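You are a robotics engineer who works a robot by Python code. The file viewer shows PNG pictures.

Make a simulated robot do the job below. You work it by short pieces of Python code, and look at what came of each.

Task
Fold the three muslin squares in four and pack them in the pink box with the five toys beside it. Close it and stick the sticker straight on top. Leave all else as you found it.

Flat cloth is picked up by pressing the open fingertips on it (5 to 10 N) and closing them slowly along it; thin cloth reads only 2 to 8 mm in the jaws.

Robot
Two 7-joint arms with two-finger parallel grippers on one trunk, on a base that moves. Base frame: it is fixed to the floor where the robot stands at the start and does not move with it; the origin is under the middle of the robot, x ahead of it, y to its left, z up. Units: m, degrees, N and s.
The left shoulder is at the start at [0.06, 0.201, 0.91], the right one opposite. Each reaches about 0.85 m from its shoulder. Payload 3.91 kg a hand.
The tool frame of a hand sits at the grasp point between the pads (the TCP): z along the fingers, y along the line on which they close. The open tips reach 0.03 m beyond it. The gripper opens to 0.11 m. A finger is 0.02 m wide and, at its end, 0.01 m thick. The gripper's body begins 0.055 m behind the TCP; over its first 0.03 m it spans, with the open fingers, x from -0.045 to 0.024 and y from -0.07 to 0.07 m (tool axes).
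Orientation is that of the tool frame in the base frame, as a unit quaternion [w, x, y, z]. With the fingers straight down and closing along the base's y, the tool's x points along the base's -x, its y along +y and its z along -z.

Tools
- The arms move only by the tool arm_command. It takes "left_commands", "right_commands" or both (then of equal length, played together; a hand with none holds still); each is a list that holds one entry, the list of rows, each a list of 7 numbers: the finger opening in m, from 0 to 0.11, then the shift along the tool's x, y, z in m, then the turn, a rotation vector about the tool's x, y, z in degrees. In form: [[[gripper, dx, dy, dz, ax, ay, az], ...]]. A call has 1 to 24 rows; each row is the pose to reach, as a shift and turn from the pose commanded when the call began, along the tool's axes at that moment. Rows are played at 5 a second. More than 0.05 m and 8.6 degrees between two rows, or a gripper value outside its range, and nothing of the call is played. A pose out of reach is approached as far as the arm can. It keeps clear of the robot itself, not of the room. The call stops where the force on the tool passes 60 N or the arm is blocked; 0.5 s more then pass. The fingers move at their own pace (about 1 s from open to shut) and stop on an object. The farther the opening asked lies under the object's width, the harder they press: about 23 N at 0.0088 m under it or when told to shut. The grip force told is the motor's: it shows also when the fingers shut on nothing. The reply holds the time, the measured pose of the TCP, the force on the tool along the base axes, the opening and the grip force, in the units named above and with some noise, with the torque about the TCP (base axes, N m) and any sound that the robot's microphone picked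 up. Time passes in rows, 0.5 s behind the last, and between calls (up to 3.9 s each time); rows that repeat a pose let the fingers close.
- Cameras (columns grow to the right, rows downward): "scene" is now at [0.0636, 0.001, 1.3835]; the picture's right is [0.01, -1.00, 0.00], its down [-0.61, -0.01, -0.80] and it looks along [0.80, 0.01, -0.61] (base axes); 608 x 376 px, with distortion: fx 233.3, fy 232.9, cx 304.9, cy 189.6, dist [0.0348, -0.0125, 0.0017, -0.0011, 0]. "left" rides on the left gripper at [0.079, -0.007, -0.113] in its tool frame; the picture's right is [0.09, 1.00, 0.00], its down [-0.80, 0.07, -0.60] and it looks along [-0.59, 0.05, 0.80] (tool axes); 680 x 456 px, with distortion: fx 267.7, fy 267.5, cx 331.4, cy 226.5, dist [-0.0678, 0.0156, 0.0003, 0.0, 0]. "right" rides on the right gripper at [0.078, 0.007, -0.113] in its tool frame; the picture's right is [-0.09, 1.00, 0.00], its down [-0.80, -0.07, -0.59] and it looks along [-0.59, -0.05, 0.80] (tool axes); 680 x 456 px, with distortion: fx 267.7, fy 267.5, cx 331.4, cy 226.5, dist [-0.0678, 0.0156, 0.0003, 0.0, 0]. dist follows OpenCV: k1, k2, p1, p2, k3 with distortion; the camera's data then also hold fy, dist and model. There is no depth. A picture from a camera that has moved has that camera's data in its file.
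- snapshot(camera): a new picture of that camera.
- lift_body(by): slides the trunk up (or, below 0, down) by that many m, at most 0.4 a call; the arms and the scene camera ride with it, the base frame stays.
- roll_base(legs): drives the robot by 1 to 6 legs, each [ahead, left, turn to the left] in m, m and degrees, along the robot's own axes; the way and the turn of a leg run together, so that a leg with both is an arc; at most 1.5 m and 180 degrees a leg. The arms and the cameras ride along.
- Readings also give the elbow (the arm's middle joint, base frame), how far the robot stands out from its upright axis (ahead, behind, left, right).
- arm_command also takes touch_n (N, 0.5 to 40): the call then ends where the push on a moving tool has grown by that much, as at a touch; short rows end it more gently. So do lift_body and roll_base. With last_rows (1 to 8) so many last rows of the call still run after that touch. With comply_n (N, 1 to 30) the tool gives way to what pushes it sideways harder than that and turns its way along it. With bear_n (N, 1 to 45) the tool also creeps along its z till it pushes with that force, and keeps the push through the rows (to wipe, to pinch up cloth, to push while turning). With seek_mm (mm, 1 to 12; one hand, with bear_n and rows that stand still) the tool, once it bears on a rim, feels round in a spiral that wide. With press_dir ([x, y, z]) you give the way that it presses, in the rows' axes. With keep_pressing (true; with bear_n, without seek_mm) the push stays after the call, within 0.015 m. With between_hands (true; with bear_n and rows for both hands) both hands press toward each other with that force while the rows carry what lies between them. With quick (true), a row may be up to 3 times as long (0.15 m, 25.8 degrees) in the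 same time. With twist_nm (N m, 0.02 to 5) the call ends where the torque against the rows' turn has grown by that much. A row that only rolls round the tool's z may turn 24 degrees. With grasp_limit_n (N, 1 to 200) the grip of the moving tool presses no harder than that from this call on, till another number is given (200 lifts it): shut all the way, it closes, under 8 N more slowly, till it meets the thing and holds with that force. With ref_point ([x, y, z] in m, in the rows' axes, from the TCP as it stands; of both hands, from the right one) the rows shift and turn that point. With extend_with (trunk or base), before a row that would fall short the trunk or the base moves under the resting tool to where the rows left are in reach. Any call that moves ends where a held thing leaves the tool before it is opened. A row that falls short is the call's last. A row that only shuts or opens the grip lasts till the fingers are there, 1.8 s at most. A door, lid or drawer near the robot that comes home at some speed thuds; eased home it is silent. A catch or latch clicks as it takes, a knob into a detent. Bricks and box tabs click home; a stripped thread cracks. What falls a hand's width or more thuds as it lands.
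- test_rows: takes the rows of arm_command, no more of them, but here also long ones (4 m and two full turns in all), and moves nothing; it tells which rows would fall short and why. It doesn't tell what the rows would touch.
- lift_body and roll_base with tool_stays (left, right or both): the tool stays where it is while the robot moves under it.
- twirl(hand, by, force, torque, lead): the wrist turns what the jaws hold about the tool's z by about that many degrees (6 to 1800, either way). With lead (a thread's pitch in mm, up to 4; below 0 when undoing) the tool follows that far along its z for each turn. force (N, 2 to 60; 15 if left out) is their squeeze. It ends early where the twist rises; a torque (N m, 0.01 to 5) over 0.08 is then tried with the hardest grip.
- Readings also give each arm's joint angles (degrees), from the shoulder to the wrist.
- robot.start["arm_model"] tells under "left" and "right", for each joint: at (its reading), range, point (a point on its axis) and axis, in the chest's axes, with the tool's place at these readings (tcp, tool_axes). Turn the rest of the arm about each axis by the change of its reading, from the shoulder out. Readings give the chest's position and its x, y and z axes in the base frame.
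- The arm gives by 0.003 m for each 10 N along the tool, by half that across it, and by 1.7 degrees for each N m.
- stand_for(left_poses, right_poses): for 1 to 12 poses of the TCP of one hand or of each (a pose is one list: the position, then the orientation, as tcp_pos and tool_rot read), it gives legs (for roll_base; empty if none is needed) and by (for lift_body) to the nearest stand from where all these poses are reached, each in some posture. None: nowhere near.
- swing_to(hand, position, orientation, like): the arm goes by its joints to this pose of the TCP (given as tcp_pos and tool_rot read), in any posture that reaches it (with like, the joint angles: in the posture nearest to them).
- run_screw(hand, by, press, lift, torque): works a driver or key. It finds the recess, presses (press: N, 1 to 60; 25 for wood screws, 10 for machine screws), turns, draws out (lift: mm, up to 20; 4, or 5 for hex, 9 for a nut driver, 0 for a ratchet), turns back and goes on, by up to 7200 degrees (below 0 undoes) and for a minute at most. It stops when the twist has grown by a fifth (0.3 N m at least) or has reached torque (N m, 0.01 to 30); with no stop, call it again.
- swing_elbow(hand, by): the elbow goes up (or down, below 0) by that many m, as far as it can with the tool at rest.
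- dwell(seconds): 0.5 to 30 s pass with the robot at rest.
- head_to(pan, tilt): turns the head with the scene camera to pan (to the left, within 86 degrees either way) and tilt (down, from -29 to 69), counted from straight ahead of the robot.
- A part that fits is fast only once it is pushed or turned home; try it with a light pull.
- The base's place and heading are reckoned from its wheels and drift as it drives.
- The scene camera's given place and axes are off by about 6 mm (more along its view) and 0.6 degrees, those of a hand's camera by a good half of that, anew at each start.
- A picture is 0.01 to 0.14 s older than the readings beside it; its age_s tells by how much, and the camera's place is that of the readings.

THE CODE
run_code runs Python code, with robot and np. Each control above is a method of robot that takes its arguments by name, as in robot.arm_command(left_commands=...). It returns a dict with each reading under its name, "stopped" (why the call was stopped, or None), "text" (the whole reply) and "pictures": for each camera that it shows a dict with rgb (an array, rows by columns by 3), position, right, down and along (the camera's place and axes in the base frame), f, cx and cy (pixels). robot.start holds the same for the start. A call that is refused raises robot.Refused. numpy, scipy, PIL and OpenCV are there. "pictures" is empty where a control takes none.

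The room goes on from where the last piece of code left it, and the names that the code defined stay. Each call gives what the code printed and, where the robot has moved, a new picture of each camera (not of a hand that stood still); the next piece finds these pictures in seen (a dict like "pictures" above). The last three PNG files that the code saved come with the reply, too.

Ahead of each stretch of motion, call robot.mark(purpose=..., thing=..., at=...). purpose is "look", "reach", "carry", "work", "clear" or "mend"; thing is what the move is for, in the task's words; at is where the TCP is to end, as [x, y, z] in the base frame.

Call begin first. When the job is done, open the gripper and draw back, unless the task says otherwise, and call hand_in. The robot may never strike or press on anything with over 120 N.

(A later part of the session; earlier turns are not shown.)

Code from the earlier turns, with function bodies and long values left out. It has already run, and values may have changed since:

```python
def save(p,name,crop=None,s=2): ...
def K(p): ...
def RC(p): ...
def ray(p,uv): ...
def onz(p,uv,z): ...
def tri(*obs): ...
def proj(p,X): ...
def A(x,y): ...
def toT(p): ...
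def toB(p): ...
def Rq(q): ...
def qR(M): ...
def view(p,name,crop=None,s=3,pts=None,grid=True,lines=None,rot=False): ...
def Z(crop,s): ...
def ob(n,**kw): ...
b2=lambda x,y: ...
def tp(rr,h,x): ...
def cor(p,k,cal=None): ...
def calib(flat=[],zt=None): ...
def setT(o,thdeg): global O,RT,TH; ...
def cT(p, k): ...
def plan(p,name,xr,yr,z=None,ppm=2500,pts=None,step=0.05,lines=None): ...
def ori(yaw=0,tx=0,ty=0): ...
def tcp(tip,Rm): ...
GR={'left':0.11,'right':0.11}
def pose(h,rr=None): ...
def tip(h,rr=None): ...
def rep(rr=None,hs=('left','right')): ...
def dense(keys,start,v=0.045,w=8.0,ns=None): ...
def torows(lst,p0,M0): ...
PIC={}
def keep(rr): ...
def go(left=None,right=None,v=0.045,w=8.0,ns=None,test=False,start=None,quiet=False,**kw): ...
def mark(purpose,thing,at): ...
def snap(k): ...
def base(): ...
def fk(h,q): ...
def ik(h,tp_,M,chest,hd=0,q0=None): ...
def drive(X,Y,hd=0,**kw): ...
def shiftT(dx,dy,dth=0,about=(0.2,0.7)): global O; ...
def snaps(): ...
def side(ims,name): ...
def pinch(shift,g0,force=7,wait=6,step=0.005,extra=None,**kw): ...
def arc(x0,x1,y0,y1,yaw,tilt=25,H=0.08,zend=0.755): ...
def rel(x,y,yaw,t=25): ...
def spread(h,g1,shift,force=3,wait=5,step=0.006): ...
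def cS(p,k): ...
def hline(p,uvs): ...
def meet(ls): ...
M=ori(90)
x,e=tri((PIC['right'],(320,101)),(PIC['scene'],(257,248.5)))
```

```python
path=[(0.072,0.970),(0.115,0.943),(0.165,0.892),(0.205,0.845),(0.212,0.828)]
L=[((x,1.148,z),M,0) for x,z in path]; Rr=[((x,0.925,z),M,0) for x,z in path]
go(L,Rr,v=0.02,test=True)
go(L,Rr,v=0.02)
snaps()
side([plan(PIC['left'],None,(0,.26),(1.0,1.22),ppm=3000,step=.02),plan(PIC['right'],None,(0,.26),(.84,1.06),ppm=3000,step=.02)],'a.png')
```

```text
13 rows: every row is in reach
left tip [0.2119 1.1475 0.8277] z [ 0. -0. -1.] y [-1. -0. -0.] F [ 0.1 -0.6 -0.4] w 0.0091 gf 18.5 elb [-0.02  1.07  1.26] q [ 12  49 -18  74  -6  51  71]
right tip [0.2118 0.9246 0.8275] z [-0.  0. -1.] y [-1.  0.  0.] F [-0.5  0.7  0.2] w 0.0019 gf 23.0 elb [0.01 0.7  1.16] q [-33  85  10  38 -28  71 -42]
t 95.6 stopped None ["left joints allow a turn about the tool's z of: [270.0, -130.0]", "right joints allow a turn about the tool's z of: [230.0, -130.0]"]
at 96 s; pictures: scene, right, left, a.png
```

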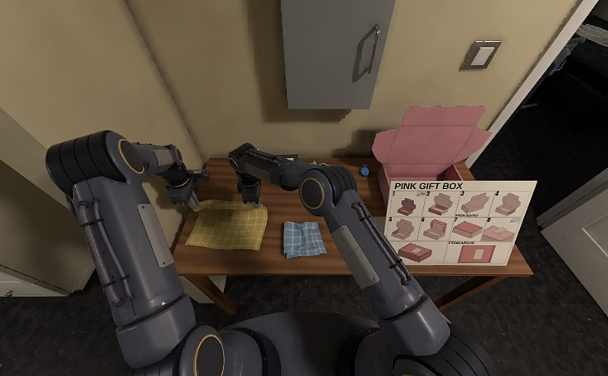

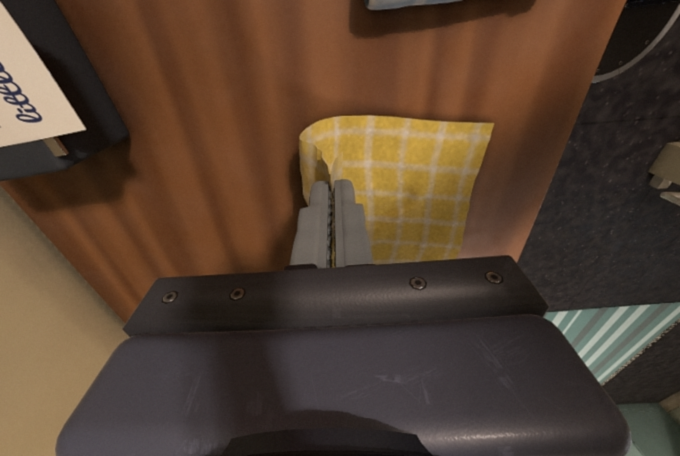

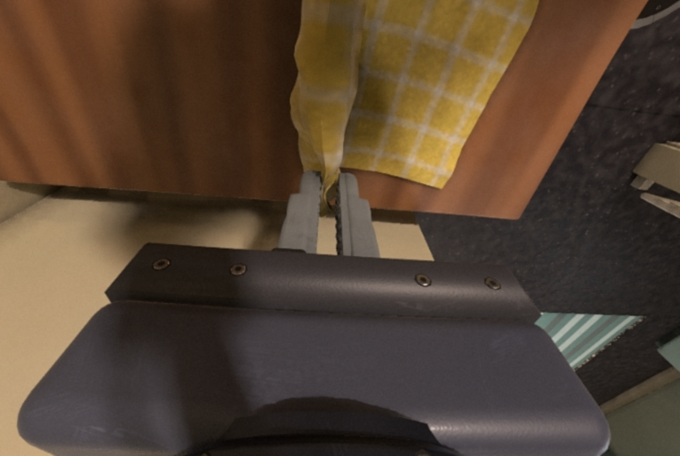

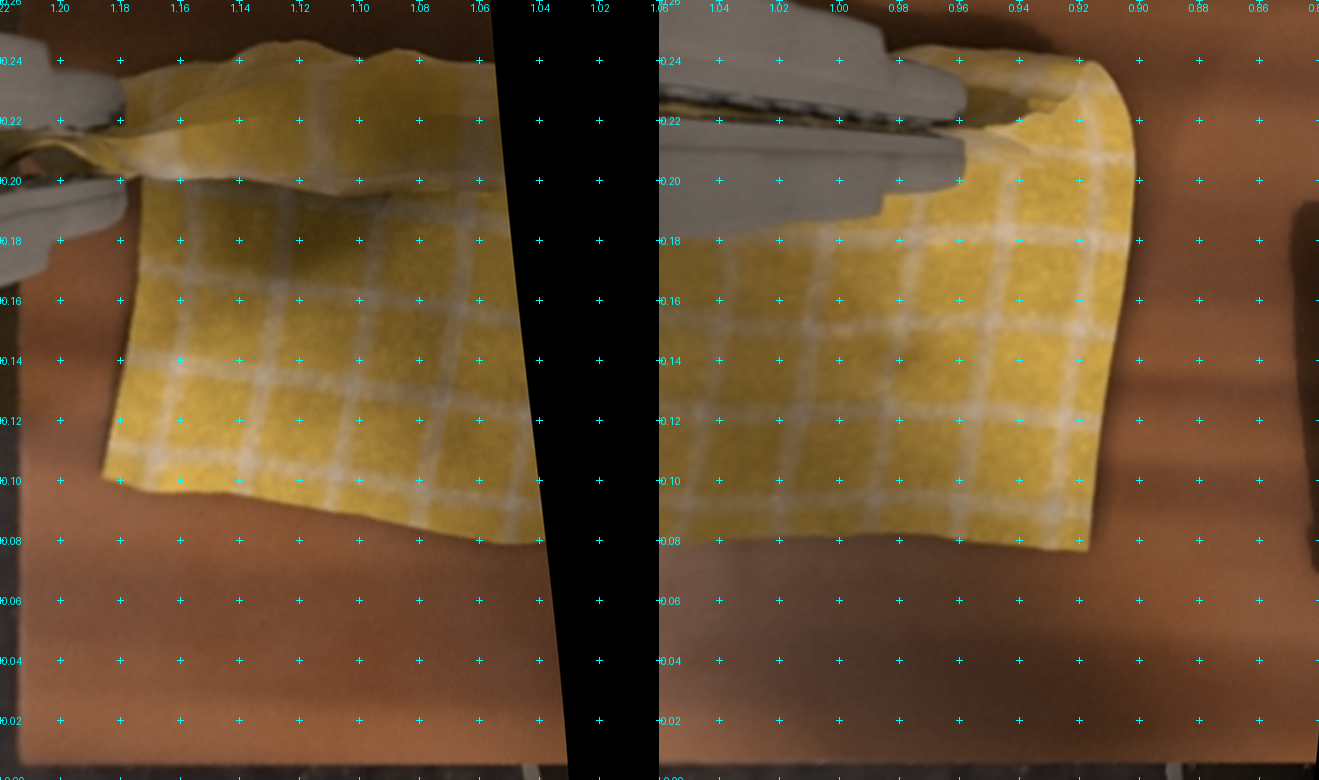

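```python
M=ori(86)
go([((0.19,1.152,0.812),ori(88),0),((0.16,1.157,0.778),M,0),((0.139,1.160,0.752),M,0)],
   [((0.183,0.928,0.812),ori(88),0),((0.147,0.932,0.778),M,0),((0.121,0.935,0.752),M,0)],v=0.018)
snaps()
side([plan(PIC['left'],None,(0.04,.26),(1.04,1.22),ppm=4000,step=.02,z=.745),plan(PIC['right'],None,(0.04,.26),(.86,1.04),ppm=4000,step=.02,z=.745)],'a.png')
```

```text
left tip [0.139  1.1599 0.7519] z [-0. -0. -1.] y [-1.    0.07  0.  ] F [-0.1 -2.3  0.1] w 0.0089 gf 18.6 elb [-0.02  1.09  1.25] q [ 18  50 -18  88  -7  34  64]
right tip [0.121  0.9349 0.7524] z [ 0. -0. -1.] y [-1.    0.07 -0.  ] F [-0.2  2.6  1. ] w 0.0019 gf 22.7 elb [-0.01  0.72  1.18] q [-38  83   7  62 -29  52 -26]
t 97.7 stopped None ["left joints allow a turn about the tool's z of: [270.0, -150.0]", "right joints allow a turn about the tool's z of: [230.0, -160.0]"]
at 98 s; pictures: scene, right, left, a.png
```

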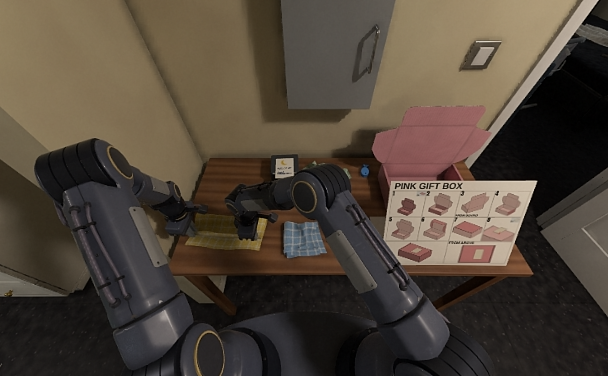

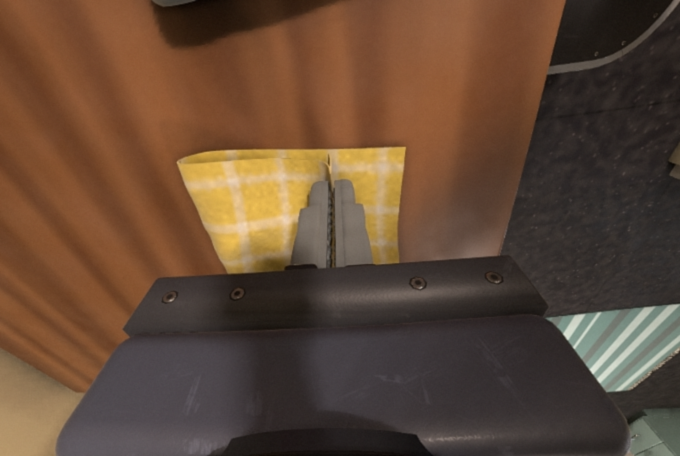

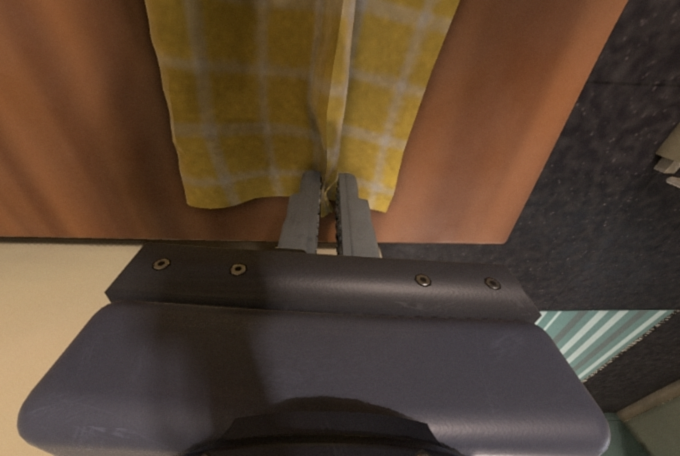

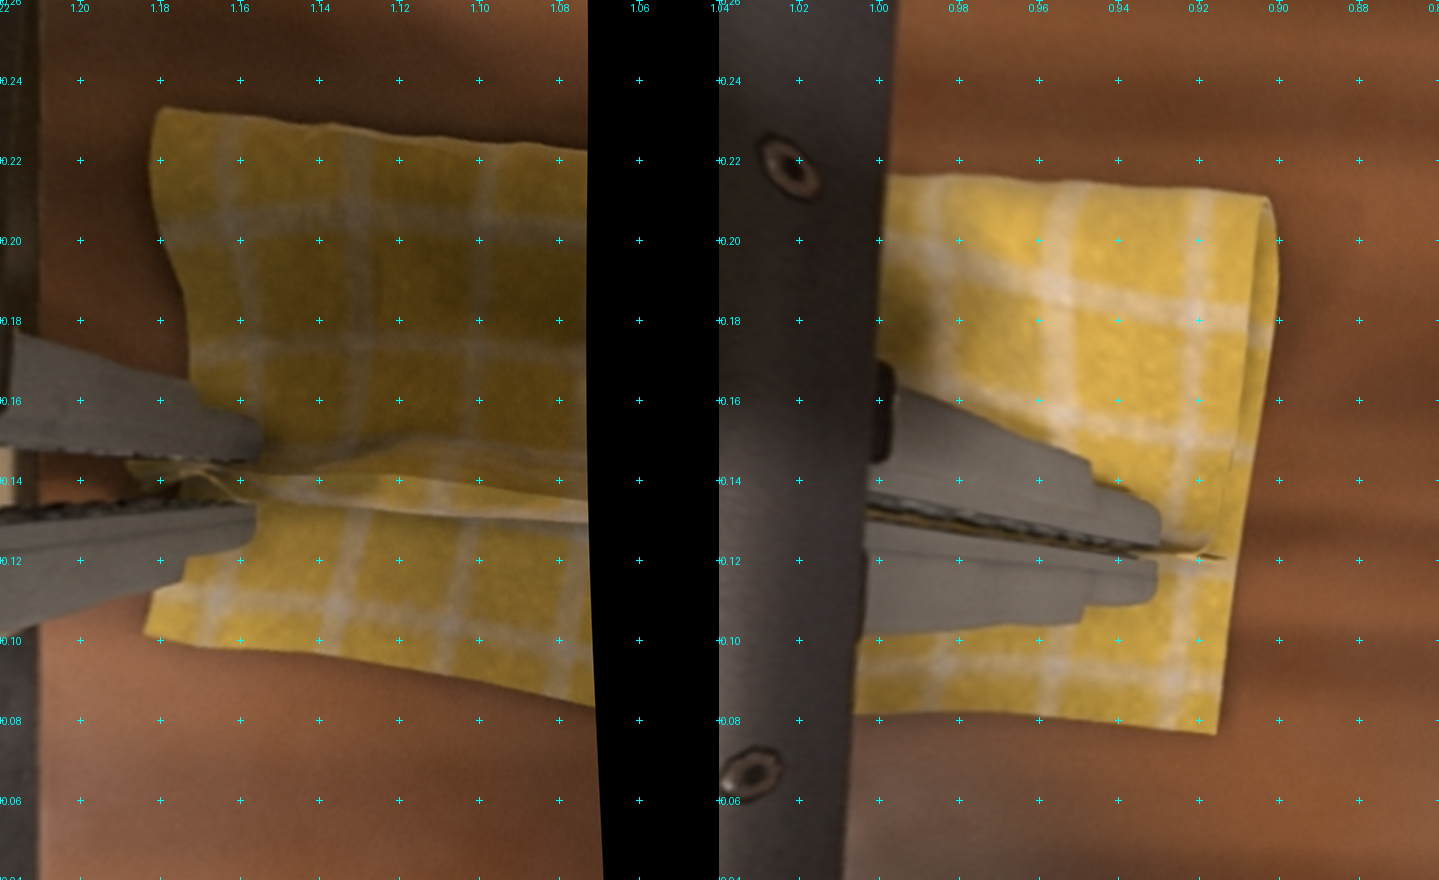

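```python
def spread2(shift,g1,force=3,wait=5,step=0.006):
    cmd={}
    gs=[0]*wait+list(np.arange(0.014,g1,step))+[g1,g1]
    for h,s in shift.items():
        p,M=pose(h); cmd[h+'_commands']=[[[float(g),*map(float,M.T@(np.array(s)*g/g1)),0,0,0] for g in gs]]; GR[h]=g1
    rr=keep(robot.arm_command(**cmd,bear_n=force)); rep(rr,list(shift)); return rr
mark("clear","yellow muslin square, spread the edge and let go",(0.09,1.05,0.85))
spread2({'left':(-0.014,0.001,0),'right':(-0.018,0.001,0)},0.036)
a,b=tip('left'),tip('right'); M=ori(86)
go([((a[0],a[1],0.748),M,0.036),((a[0]-0.034,a[1],0.748),M,0.036),((a[0]-0.03,a[1],0.77),M,0.036),((0.12,1.14,0.86),ori(70),0.036)],
   [((b[0],b[1],0.748),M,0.036),((b[0]-0.034,b[1],0.748),M,0.036),((b[0]-0.03,b[1],0.77),M,0.036),((0.10,0.93,0.86),ori(70),0.036)],v=[.02,.012,.025,.04])
snaps()
side([plan(PIC['left'],None,(0.04,.26),(1.02,1.22),ppm=3500,step=.02,z=.745),plan(PIC['right'],None,(0.04,.26),(.86,1.06),ppm=3500,step=.02,z=.745)],'a.png')
```

```text
left tip [0.1254 1.1617 0.7444] z [-0. -0. -1.] y [-1.    0.07  0.  ] F [0.  0.  0.2] w 0.0355 gf 0.1 elb [-0.03  1.1   1.25] q [ 19  50 -18  91  -8  32  63]
right tip [0.1031 0.9353 0.7471] z [-0. -0. -1.] y [-1.    0.07  0.  ] F [ 0.1 -0.3  0. ] w 0.0362 gf 0.0 elb [-0.01  0.72  1.18] q [-39  82   6  65 -29  50 -24]
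t 100.5 stopped None ["left joints allow a turn about the tool's z of: [270.0, -160.0]", "right joints allow a turn about the tool's z of: [240.0, -160.0]"]
left tip [0.119  1.1397 0.8602] z [ 0.01  0.   -1.  ] y [-0.94  0.35 -0.  ] F [-0.1  0.2  0. ] w 0.0355 gf 0.0 elb [-0.09  1.08  1.32] q [ 12  33 -17  97 -13  43  54]
right tip [0.0998 0.9307 0.8609] z [ 0.   -0.01 -1.  ] y [-0.94  0.35 -0.  ] F [-0.5  0.9  0.2] w 0.0362 gf 0.0 elb [-0.04  0.7   1.26] q [-43  69   5  69 -22  59 -11]
t 102.6 stopped None ["left joints allow a turn about the tool's z of: [260.0, -170.0]", "right joints allow a turn about the tool's z of: [220.0, -180.0]"]
at 103 s; pictures: scene, right, left, a.png
```

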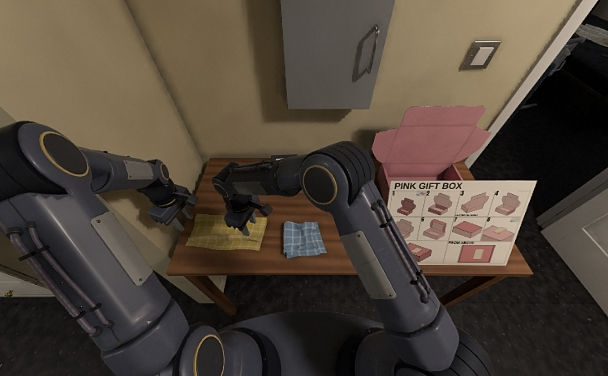

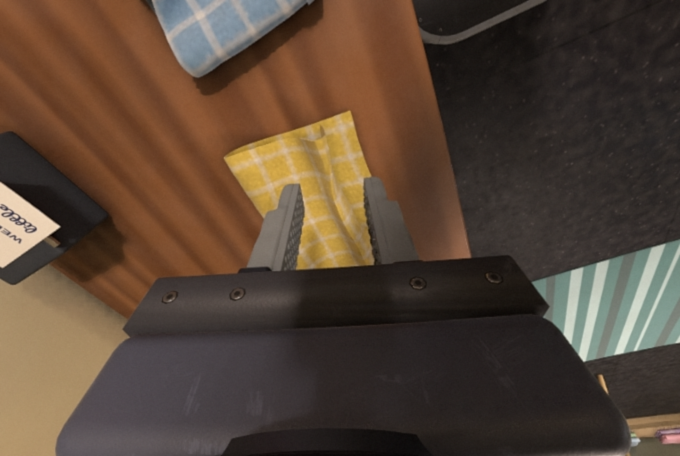

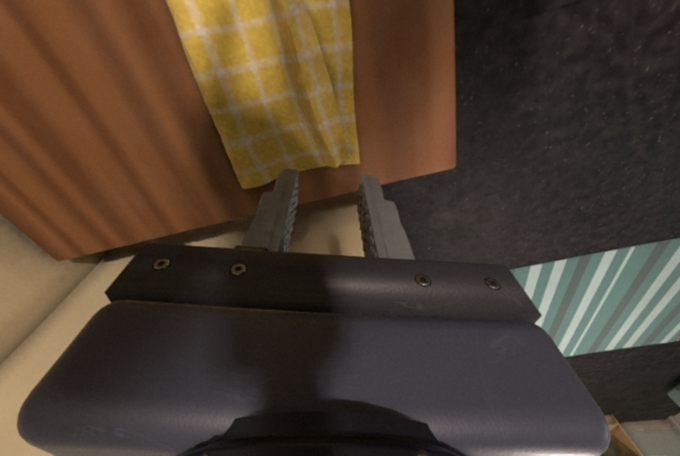

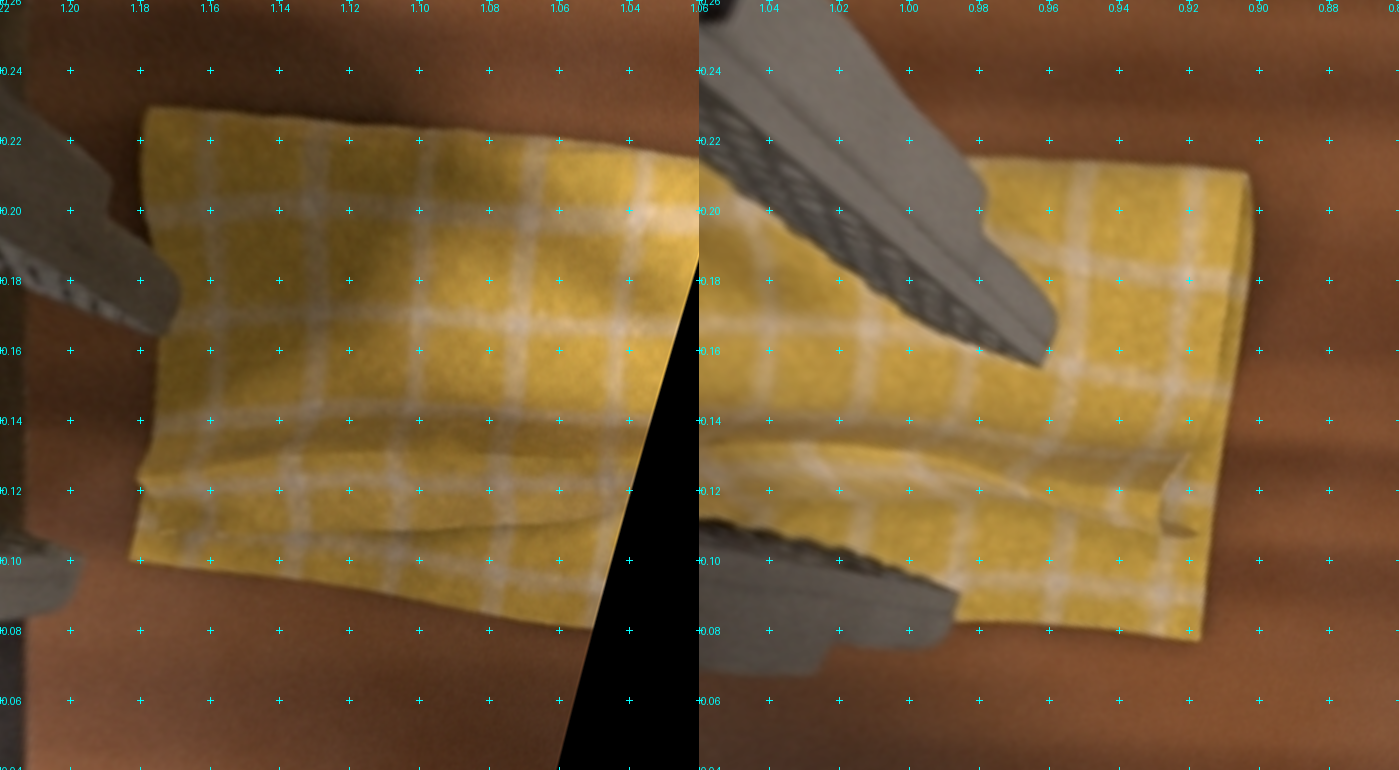

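```python
side([view(PIC['right'],'a.png',(270,95,390,215),6),view(PIC['left'],'a.png',(270,70,390,190),6)],'a.png')
view(PIC['scene'],'b.png',(175,200,285,265),10);
```

```text
at 103 s; pictures: a.png, b.png
```

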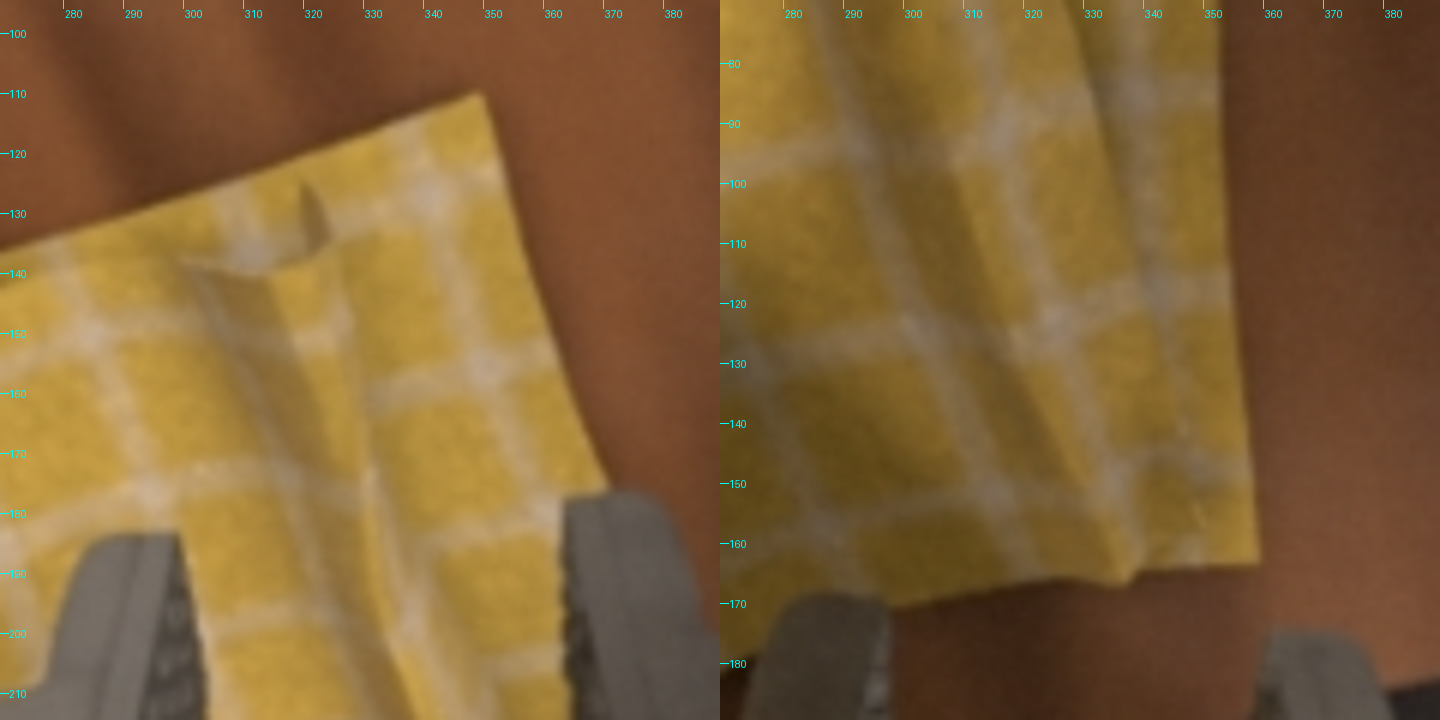

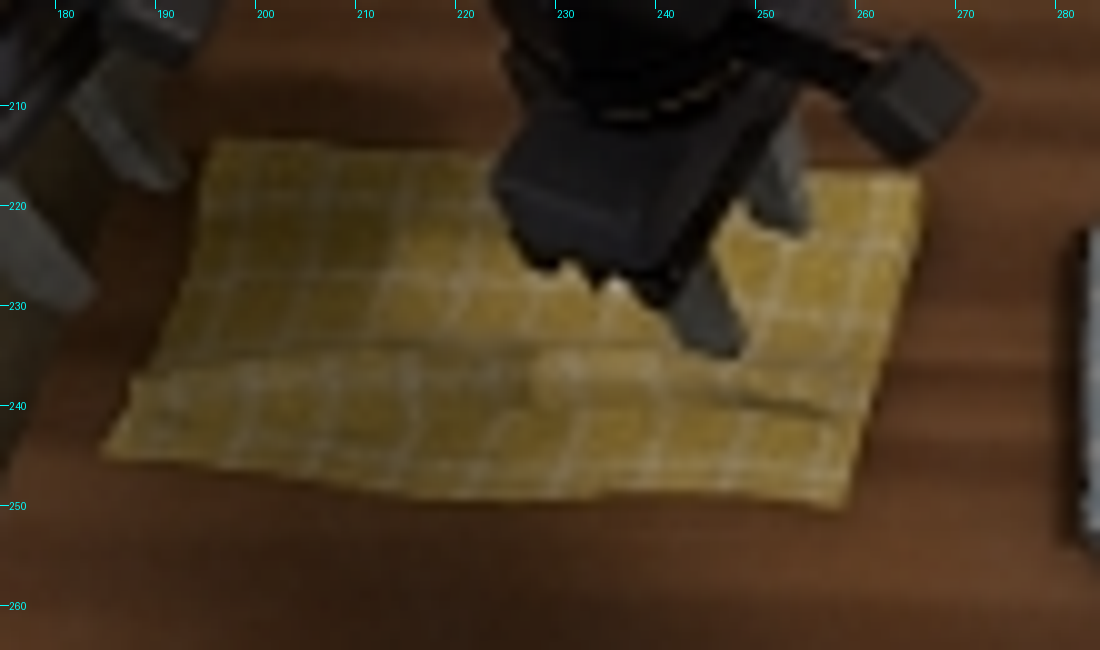

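```python
M=ori(-4)
L=[((0.135,1.06,0.85),ori(35),0.04),((0.148,0.95,0.79),M,0.04),((0.149,0.944,0.752),M,0.04)]
Rr=[((0.11,0.80,0.88),ori(40),0.04),((0.12,0.70,0.88),ori(9),0.04),((0.12,0.69,0.88),ori(9),0.04)]
go(L,Rr,test=True)
mark("reach","yellow muslin square, right end",(0.149,0.944,0.782))
go(L,Rr,ns=[0,0,3])
snaps()
plan(PIC['left'],'a.png',(0.04,.24),(.86,1.06),ppm=4000,step=.02,z=.744);
```

```text
11 rows: every row is in reach
left tip [0.15   0.944  0.7515] z [-0.  0. -1.] y [0.07 1.   0.  ] F [0.  0.1 0. ] w 0.0384 gf 0.1 elb [0.   1.02 1.25] q [  1  54  -4  98 -34  31  24]
right tip [0.1206 0.689  0.8782] z [ 0.  0. -1.] y [-0.16  0.99  0.  ] F [-0.4  0.4 -0.2] w 0.0391 gf 0.1 elb [-0.07  0.58  1.34] q [-31  45 -13 100 -13  44  22]
t 106.0 stopped None ["left joints allow a turn about the tool's z of: [220.0, -220.0]", "right joints allow a turn about the tool's z of: [210.0, -230.0]"]
at 106 s; pictures: scene, right, left, a.png
```

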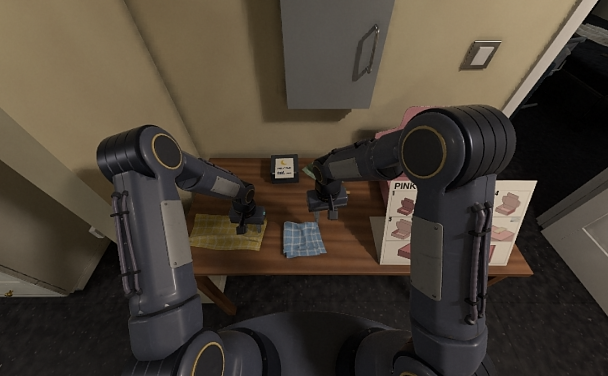

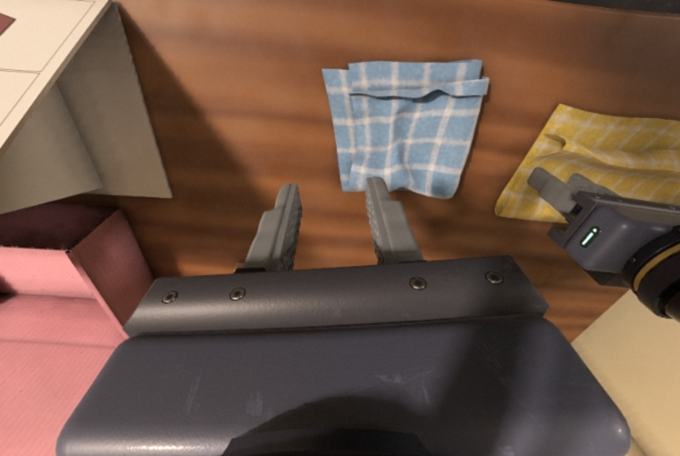

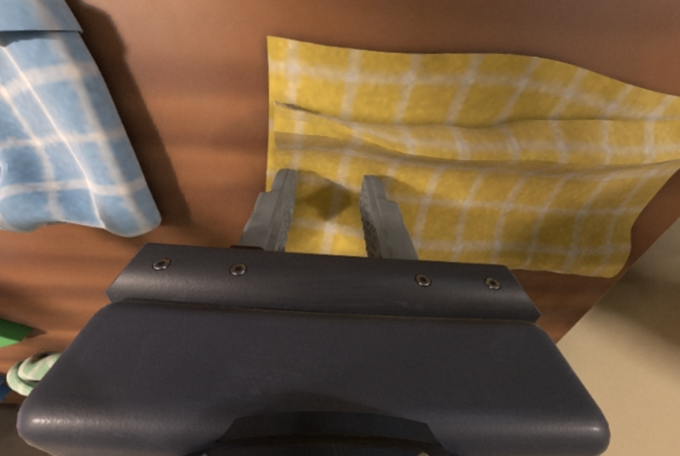

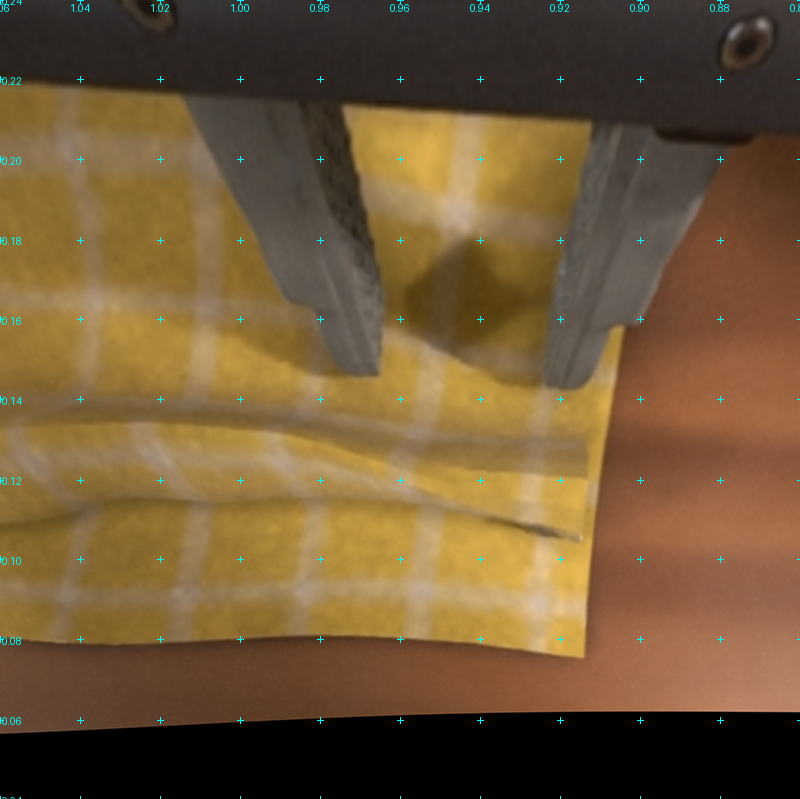

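```python
mark("work","yellow muslin square, pinch the right end",(0.148,0.944,0.772))
pinch({'left':(-0.002,0,-0.004)},0.04,force=8,step=0.004)
snaps()
view(PIC['left'],'b.png',(230,20,450,280),3.5);
```

```text
left tip [0.1495 0.9447 0.7419] z [ 0.  0. -1.] y [0.07 1.   0.  ] F [ 0.2  1.9 10.3] w 0.0019 gf 9.4 elb [0.01 1.01 1.25] q [  1  55  -4  98 -35  30  24]
t 116.2 stopped None ["left joints allow a turn about the tool's z of: [220.0, -220.0]"]
at 116 s; pictures: scene, left, b.png
```

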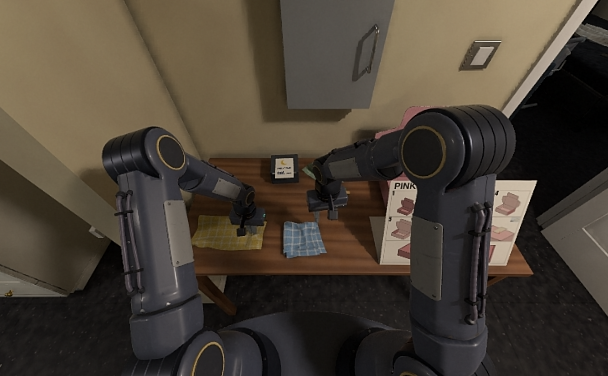

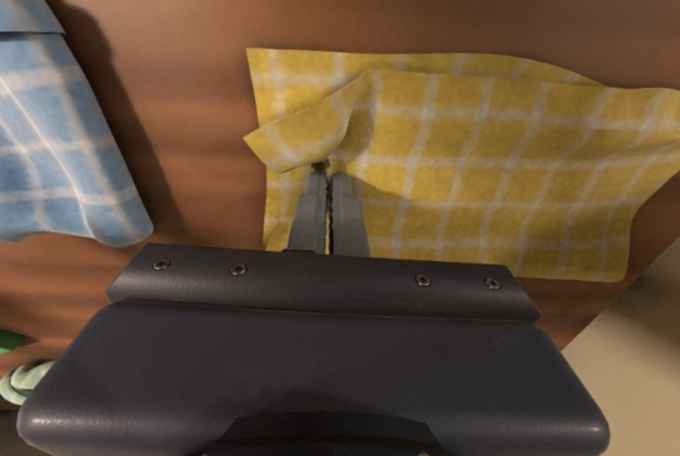

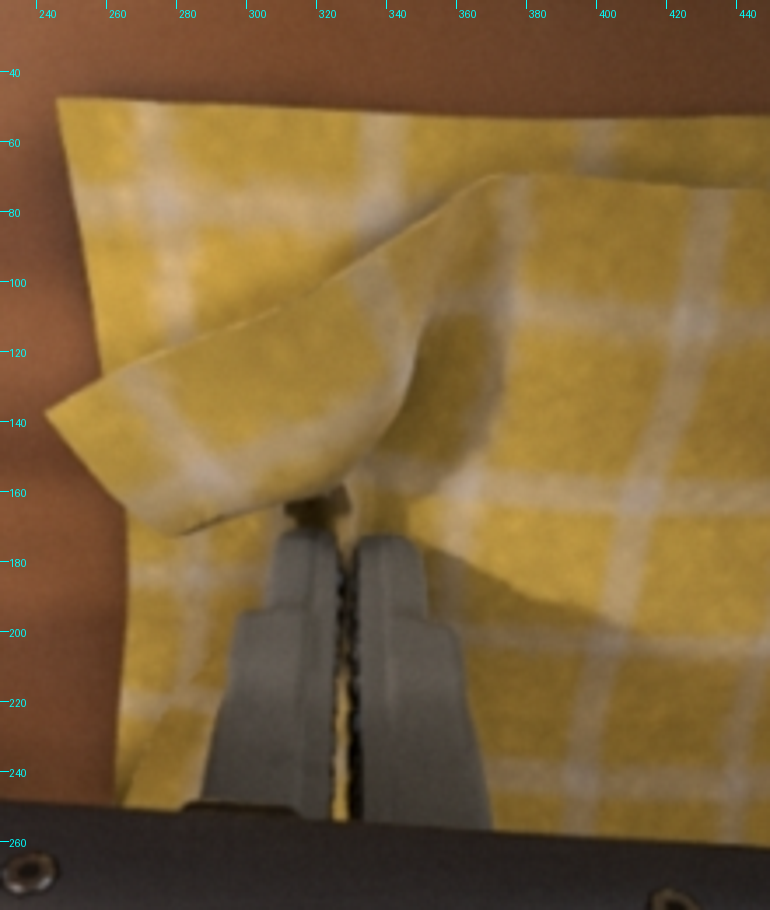

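```python
mark("mend","yellow muslin square, pinch both layers",(0.148,0.925,0.78))
M=ori(-4); t=tip('left')
go(left=[((t[0],t[1],t[2]+0.0012),M,0.016),((t[0],t[1],t[2]+0.0015),M,0.04),((t[0],t[1],t[2]+0.0015),M,0.04),((t[0],t[1]-0.002,0.758),M,0.044),((0.148,0.922,0.757),M,0.052)],ns=[2,3,2,2,2])
snaps()
plan(PIC['left'],'a.png',(0.04,.24),(.86,1.06),ppm=4000,step=.02,z=.744);
```

```text
left tip [0.1472 0.9218 0.7538] z [-0. -0. -1.] y [ 0.07  1.   -0.  ] F [-0.1  0.3  0.3] w 0.0526 gf 0.1 elb [0.01 1.   1.26] q [ -2  55  -4  99 -34  31  25]
t 119.4 stopped None ["left joints allow a turn about the tool's z of: [220.0, -220.0]"]
at 119 s; pictures: scene, left, a.png
```

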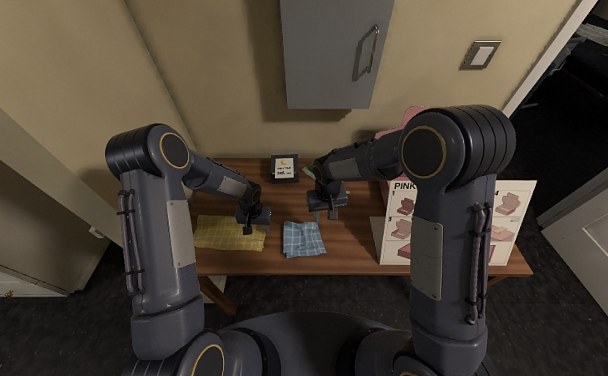

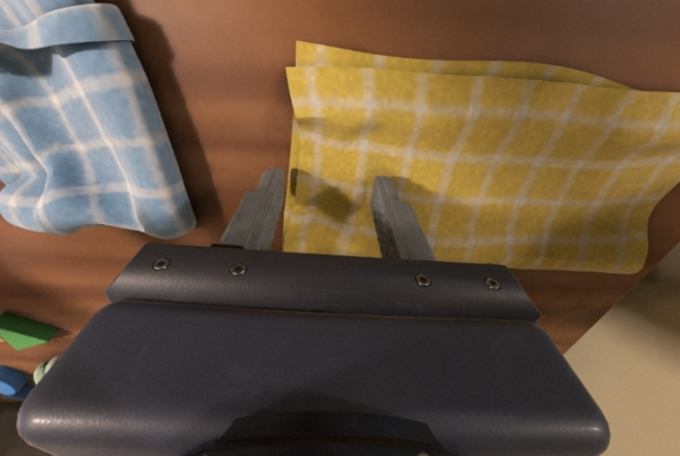

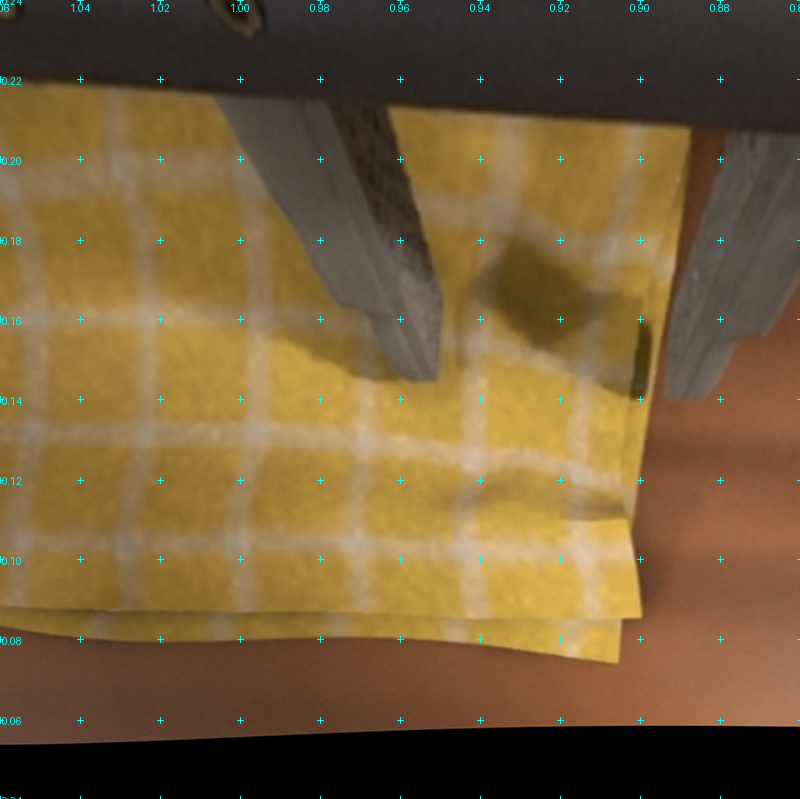

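```python
def pinch(shift,g0,force=7,wait=6,step=0.006,extra=None,**kw):
    cmd={}
    gs=[g0]*wait+list(np.arange(g0-step,0.0145,-step))+[0,0,0,0]
    for h,s in shift.items():
        p,M=pose(h); rows=[]
        for i,g in enumerate(gs):
            d=np.array(s,float)*min(1,(i+1)/2)
            if extra: d=d+np.array(extra[h])*(1-g/g0)
            rows.append([float(g),*map(float,M.T@d),0,0,0])
        cmd[h+'_commands']=[rows]; GR[h]=0
    rr=keep(robot.arm_command(**cmd,bear_n=force,**kw)); rep(rr,list(shift)); return rr
pinch({'left':(0,-0.005,-0.006)},0.052,force=7,extra={'left':(0.001,0.012,0)})
snaps()
view(PIC['left'],'b.png',(230,20,450,280),3.5);
```

```text
left tip [0.1483 0.9281 0.7417] z [-0.01 -0.   -1.  ] y [ 0.07  1.   -0.  ] F [-0.9  0.2  7.3] w 0.0026 gf 16.8 elb [0.01 1.01 1.25] q [ -1  56  -4  98 -34  30  25]
t 122.8 stopped None ["left joints allow a turn about the tool's z of: [220.0, -220.0]"]
at 123 s; pictures: scene, left, b.png
```

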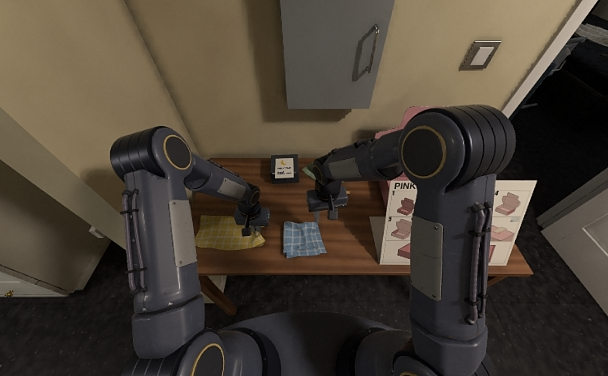

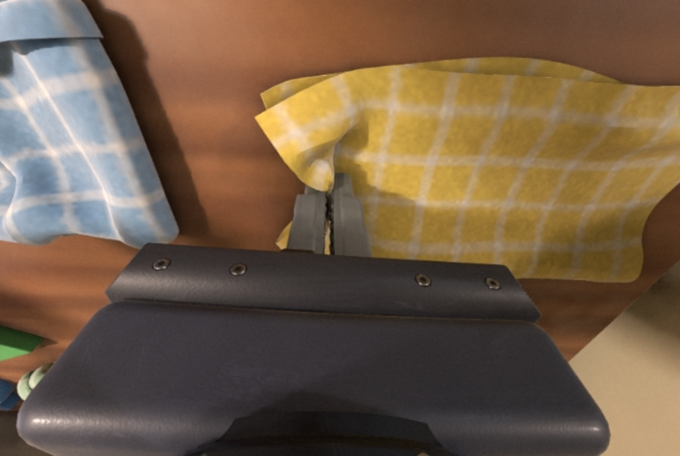

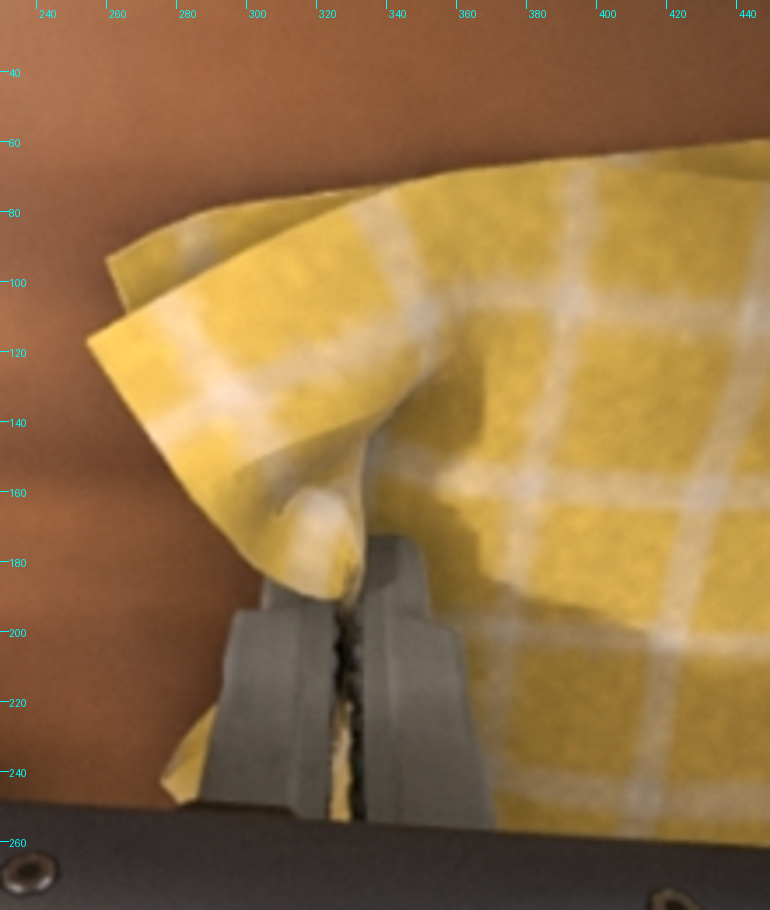

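```python
mark("work","yellow muslin square, second fold",(0.14,0.99,0.785))
M=ori(-4)
go(left=[((0.148,0.929,0.748),M,0),((0.148,0.935,0.79),M,0),((0.145,0.935,0.90),M,0),((0.14,0.925,0.988),M,0)],v=0.028,ns=[2,2,0,0])
snaps()
view(PIC['scene'],'b.png',(200,170,320,280),7);
```

```text
left tip [0.1383 0.9255 0.9855] z [ 0. -0. -1.] y [ 0.07  1.   -0.  ] F [ 0.   0.1 -0.3] w 0.0026 gf 16.8 elb [-0.12  1.03  1.36] q [ -7  26   3  96 -24  63  18]
t 125.9 stopped None ["left joints allow a turn about the tool's z of: [210.0, -220.0]"]
at 127 s; pictures: scene, left, b.png
```

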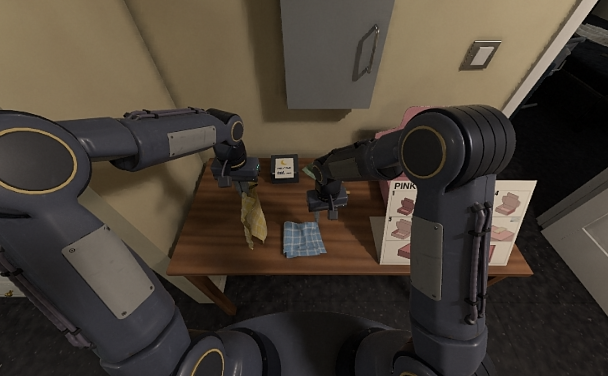

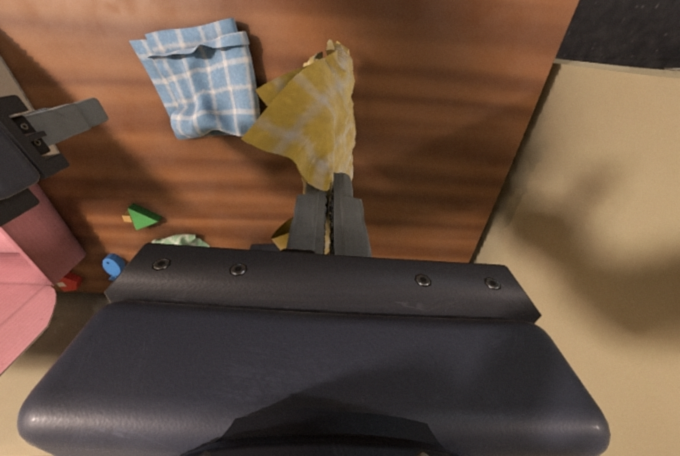

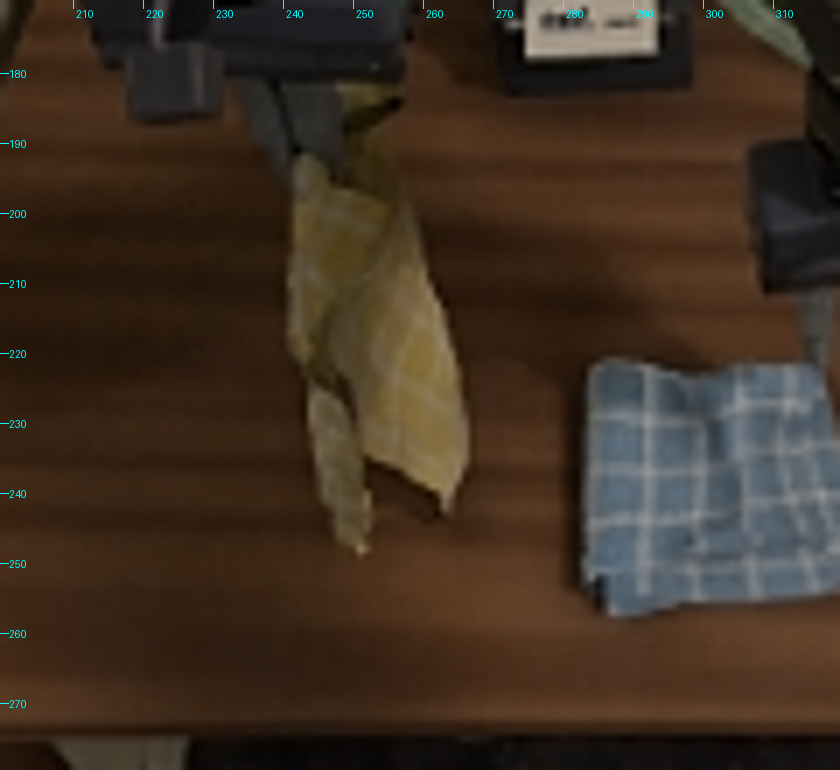

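```python
M=ori(-2)
path=[(0.930,0.975),(0.975,0.953),(1.025,0.905),(1.072,0.853),(1.092,0.826)]
go(left=[((0.14,y,z),M,0) for y,z in path],v=0.02)
snaps()
side([plan(PIC['left'],None,(0.02,.26),(.88,1.14),ppm=3000,step=.02,z=.746),plan(PIC['scene'],None,(0.02,.26),(.88,1.14),ppm=3000,step=.02,z=.746)],'a.png')
```

```text
left tip [0.1398 1.0922 0.8257] z [ 0.    0.01 -1.  ] y [0.03 1.   0.01] F [-0.1  0.2  0.4] w 0.0026 gf 17.5 elb [-0.07  1.09  1.3 ] q [ 16  38  -4  97 -26  41  -1]
t 130.7 stopped None ["left joints allow a turn about the tool's z of: [190.0, -240.0]"]
at 131 s; pictures: scene, left, a.png
```

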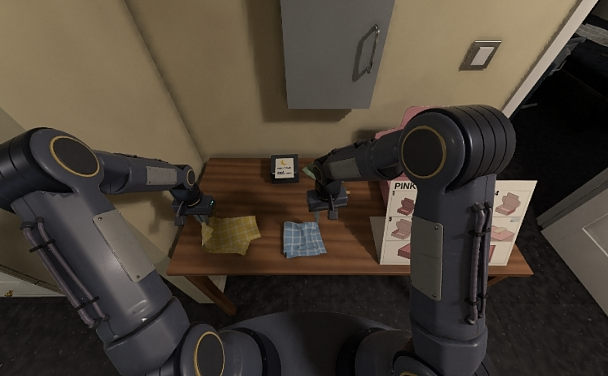

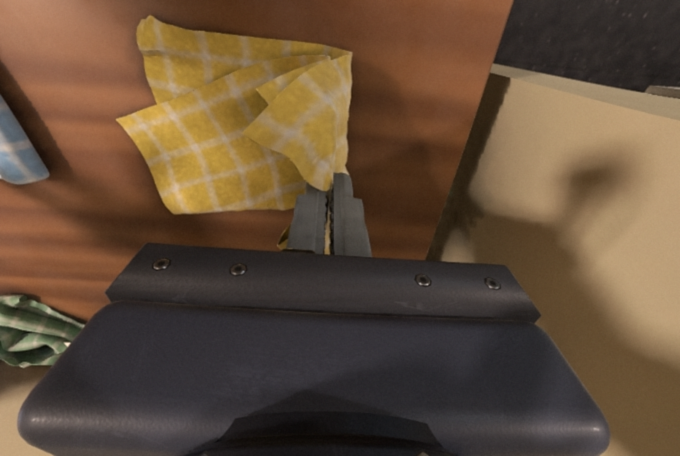

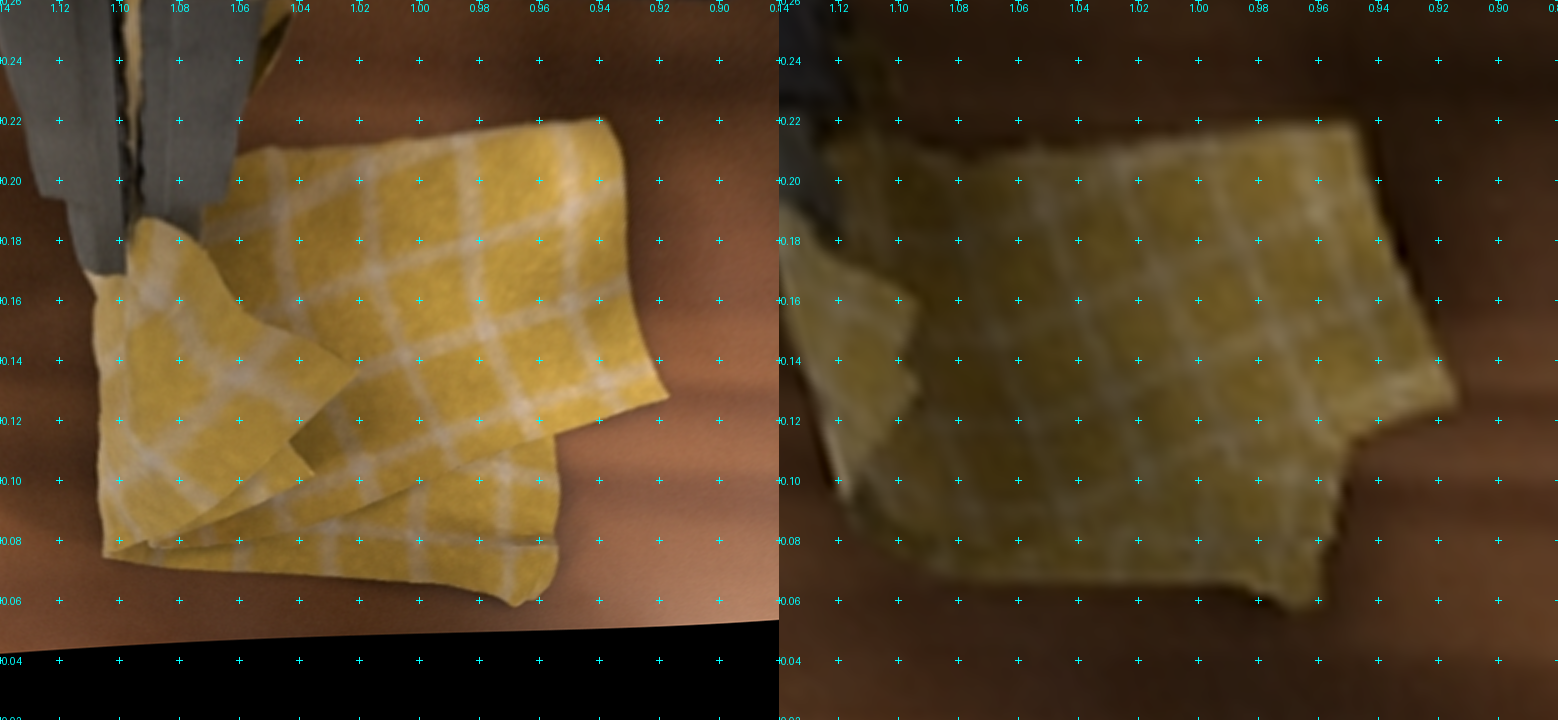

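```python
view(PIC['left'],'a.png',(100,0,370,230),5);
view(PIC['right'],'b.png',(490,80,680,260),6);
```

```text
at 131 s; pictures: a.png, b.png
```

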